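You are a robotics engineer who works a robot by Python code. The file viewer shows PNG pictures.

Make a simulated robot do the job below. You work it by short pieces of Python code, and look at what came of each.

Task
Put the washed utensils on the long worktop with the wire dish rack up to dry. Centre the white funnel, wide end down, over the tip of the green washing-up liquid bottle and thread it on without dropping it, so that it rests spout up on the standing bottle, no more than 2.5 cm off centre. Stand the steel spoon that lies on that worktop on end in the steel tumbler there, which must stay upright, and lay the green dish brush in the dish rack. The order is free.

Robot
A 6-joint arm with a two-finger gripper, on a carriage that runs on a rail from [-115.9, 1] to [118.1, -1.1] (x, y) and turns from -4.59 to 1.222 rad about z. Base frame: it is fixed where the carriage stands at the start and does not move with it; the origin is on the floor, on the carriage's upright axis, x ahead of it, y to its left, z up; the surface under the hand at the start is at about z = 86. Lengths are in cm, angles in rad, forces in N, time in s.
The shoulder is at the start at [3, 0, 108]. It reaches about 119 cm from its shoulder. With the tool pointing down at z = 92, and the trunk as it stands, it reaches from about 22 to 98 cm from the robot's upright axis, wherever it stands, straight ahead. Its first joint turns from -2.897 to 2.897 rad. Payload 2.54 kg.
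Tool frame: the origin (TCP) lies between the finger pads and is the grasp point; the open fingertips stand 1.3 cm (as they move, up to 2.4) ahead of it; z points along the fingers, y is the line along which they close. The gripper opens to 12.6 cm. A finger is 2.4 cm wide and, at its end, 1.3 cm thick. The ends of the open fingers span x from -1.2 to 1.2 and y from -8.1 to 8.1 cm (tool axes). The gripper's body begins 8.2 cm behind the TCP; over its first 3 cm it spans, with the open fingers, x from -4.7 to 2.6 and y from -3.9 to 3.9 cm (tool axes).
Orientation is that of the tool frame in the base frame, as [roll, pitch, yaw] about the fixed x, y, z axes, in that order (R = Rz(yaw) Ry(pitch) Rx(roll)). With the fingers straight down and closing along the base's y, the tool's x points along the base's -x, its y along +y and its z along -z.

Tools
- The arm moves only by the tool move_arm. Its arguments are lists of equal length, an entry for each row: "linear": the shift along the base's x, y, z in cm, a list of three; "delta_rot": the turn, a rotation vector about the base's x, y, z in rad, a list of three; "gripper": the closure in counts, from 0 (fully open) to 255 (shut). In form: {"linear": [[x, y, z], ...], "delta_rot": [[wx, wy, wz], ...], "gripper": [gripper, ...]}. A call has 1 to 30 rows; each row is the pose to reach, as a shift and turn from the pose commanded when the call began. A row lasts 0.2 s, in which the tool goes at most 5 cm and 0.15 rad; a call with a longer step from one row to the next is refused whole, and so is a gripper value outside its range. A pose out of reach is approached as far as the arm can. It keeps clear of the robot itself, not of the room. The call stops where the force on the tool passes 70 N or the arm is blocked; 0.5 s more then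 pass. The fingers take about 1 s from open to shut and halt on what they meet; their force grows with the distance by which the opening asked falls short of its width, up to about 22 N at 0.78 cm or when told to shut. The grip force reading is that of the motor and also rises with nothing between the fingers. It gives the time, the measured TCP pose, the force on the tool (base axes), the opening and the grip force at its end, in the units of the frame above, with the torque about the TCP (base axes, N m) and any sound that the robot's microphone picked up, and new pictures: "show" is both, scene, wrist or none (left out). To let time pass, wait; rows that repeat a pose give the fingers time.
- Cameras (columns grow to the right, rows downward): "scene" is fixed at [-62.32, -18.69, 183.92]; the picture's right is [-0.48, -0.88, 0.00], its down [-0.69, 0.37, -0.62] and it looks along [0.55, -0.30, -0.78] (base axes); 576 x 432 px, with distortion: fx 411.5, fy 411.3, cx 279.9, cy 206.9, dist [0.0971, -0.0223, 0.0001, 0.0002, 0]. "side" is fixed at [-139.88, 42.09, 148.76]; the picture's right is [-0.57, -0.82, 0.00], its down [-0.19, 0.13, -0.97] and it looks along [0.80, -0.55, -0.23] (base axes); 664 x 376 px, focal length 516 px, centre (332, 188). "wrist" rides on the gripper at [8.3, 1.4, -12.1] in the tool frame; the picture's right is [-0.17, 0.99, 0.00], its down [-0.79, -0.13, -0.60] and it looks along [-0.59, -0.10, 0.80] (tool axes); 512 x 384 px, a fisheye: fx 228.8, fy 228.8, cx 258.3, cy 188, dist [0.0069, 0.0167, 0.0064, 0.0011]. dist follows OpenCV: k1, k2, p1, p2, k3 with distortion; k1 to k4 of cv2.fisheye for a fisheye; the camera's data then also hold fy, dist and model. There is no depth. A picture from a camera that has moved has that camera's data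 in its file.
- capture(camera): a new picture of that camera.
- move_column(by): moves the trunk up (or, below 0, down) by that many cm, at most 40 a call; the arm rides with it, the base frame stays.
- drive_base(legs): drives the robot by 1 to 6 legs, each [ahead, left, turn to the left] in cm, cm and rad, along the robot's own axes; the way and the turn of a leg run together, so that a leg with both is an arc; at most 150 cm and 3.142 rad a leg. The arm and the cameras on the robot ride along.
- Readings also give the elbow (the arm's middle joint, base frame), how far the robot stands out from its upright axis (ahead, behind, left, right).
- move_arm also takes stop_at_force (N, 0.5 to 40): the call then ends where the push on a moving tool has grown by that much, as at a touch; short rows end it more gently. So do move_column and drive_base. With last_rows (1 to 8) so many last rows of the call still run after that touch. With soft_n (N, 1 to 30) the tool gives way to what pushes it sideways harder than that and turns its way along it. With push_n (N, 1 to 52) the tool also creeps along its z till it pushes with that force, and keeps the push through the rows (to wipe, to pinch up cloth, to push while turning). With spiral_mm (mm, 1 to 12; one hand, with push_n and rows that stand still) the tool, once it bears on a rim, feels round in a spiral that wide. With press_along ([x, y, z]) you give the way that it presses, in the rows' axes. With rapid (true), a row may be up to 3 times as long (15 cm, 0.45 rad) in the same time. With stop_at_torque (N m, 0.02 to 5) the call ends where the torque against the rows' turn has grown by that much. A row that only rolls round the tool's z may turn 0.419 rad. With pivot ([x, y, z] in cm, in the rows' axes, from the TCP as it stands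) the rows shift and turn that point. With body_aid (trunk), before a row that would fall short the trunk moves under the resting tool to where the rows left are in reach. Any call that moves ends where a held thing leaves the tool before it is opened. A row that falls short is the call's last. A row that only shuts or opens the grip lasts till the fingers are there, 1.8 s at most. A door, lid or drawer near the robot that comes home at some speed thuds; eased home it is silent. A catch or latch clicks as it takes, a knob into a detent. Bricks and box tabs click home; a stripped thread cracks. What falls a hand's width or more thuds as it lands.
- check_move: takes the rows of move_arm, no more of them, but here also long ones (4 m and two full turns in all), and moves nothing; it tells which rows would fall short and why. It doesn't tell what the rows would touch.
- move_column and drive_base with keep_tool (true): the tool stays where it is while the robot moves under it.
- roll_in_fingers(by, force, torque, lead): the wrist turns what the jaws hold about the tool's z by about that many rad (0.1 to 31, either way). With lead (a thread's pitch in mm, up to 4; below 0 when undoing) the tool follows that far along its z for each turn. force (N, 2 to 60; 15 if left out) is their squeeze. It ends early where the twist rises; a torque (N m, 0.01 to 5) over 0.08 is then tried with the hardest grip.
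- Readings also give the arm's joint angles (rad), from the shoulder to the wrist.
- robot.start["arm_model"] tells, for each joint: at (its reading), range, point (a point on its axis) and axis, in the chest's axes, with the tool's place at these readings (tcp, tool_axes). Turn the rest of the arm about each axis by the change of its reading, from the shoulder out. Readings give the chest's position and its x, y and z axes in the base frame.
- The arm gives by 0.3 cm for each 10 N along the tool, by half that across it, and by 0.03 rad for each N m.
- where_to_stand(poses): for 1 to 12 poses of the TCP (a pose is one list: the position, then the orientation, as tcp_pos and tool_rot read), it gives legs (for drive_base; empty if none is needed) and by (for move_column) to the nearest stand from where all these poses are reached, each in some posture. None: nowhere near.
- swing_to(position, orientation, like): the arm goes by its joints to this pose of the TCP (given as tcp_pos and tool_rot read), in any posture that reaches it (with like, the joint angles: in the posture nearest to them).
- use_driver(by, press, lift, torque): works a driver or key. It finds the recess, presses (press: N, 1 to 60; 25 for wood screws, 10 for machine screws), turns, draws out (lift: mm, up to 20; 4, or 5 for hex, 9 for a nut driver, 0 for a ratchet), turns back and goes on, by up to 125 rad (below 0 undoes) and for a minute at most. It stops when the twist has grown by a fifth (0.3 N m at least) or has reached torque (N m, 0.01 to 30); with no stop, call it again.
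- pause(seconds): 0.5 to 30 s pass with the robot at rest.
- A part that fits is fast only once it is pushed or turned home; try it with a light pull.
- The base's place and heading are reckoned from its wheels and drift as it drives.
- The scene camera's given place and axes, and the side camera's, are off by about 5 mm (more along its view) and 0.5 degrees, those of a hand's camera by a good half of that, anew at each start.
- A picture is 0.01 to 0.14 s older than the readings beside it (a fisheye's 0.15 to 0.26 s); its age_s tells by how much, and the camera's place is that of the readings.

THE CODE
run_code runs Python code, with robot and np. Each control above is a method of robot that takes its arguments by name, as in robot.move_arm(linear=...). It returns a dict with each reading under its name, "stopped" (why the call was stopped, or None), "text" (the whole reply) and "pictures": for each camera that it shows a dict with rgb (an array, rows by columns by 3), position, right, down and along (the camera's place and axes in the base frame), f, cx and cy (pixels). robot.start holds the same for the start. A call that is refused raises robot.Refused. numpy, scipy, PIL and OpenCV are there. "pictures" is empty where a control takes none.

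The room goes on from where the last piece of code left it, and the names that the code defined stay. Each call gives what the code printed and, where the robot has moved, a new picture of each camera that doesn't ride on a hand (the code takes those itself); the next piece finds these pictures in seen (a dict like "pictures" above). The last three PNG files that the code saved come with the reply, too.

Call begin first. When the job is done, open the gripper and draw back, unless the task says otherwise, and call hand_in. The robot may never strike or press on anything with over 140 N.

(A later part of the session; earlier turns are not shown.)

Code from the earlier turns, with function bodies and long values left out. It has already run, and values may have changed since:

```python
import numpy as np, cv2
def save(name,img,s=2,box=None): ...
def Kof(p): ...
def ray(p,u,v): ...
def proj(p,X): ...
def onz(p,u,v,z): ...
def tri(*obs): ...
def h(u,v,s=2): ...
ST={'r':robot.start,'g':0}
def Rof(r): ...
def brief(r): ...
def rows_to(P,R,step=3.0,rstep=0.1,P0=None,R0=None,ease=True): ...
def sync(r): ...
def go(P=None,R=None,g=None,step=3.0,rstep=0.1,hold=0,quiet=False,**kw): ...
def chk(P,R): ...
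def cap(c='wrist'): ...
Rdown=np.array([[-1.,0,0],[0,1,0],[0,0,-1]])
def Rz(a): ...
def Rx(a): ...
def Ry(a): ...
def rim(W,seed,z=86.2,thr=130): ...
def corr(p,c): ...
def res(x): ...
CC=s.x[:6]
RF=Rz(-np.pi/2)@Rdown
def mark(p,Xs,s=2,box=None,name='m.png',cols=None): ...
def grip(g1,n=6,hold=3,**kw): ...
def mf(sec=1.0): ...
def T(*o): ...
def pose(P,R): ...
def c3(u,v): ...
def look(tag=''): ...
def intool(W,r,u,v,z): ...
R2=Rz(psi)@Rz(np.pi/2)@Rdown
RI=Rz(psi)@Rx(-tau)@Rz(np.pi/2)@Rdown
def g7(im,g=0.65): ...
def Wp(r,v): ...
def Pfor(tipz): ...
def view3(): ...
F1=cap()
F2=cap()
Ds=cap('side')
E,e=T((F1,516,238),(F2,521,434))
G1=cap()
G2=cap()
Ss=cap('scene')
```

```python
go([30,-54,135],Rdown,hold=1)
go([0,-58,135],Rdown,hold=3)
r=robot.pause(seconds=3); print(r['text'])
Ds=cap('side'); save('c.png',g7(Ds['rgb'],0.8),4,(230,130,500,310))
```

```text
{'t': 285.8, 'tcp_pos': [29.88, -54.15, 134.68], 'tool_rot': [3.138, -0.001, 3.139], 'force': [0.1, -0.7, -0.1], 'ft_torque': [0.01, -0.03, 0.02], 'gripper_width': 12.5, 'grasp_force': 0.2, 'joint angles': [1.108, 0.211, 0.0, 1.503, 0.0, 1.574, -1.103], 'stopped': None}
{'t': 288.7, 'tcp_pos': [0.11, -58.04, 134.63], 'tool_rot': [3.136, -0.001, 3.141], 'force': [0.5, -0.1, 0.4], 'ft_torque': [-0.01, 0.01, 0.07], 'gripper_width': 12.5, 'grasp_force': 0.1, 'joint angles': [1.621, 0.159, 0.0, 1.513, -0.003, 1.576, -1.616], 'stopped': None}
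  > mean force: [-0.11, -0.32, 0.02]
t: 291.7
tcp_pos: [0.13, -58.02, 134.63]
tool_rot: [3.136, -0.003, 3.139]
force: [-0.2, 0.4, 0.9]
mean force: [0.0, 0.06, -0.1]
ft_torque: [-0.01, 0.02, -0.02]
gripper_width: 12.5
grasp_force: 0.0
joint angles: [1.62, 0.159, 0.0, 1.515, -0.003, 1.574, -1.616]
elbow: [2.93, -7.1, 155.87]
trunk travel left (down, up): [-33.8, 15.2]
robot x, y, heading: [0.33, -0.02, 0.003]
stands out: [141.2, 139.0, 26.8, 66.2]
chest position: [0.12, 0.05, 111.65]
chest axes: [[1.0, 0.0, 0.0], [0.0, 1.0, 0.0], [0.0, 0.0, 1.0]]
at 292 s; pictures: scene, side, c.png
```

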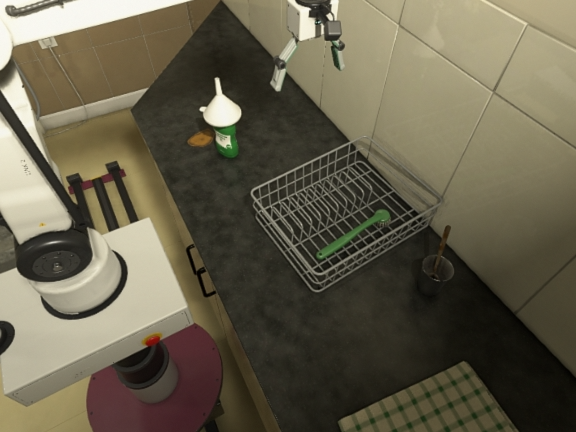

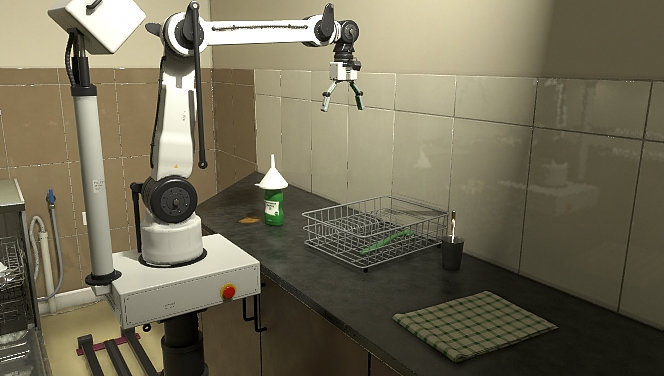

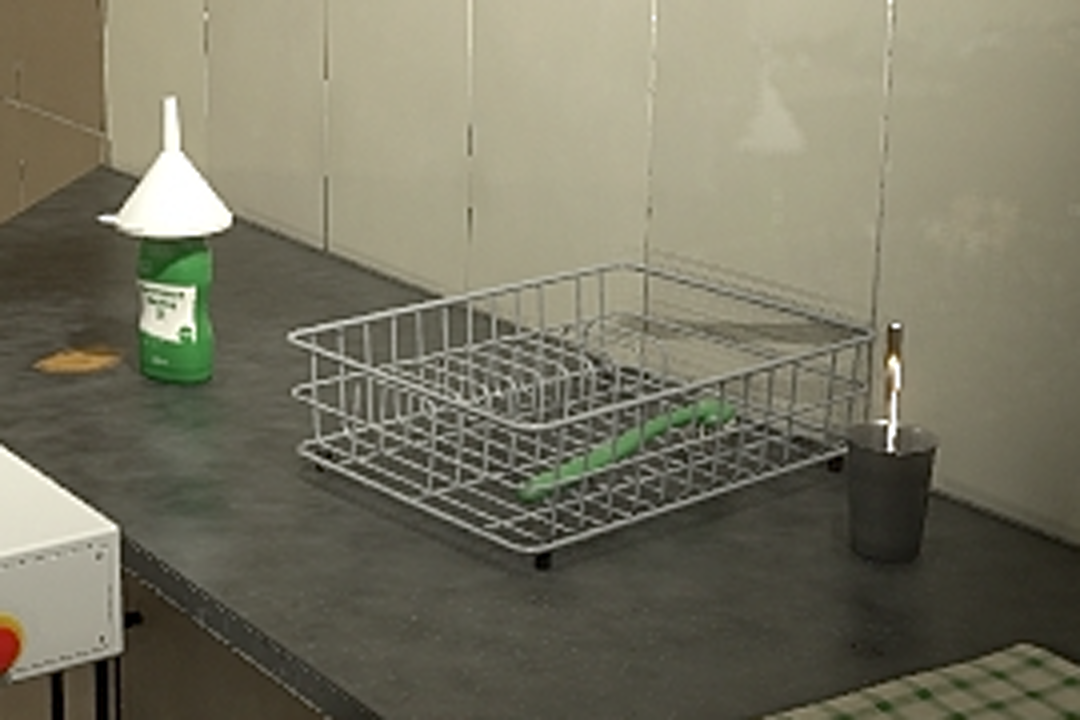

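Request:
hand_in()

```text
Handed in.
```

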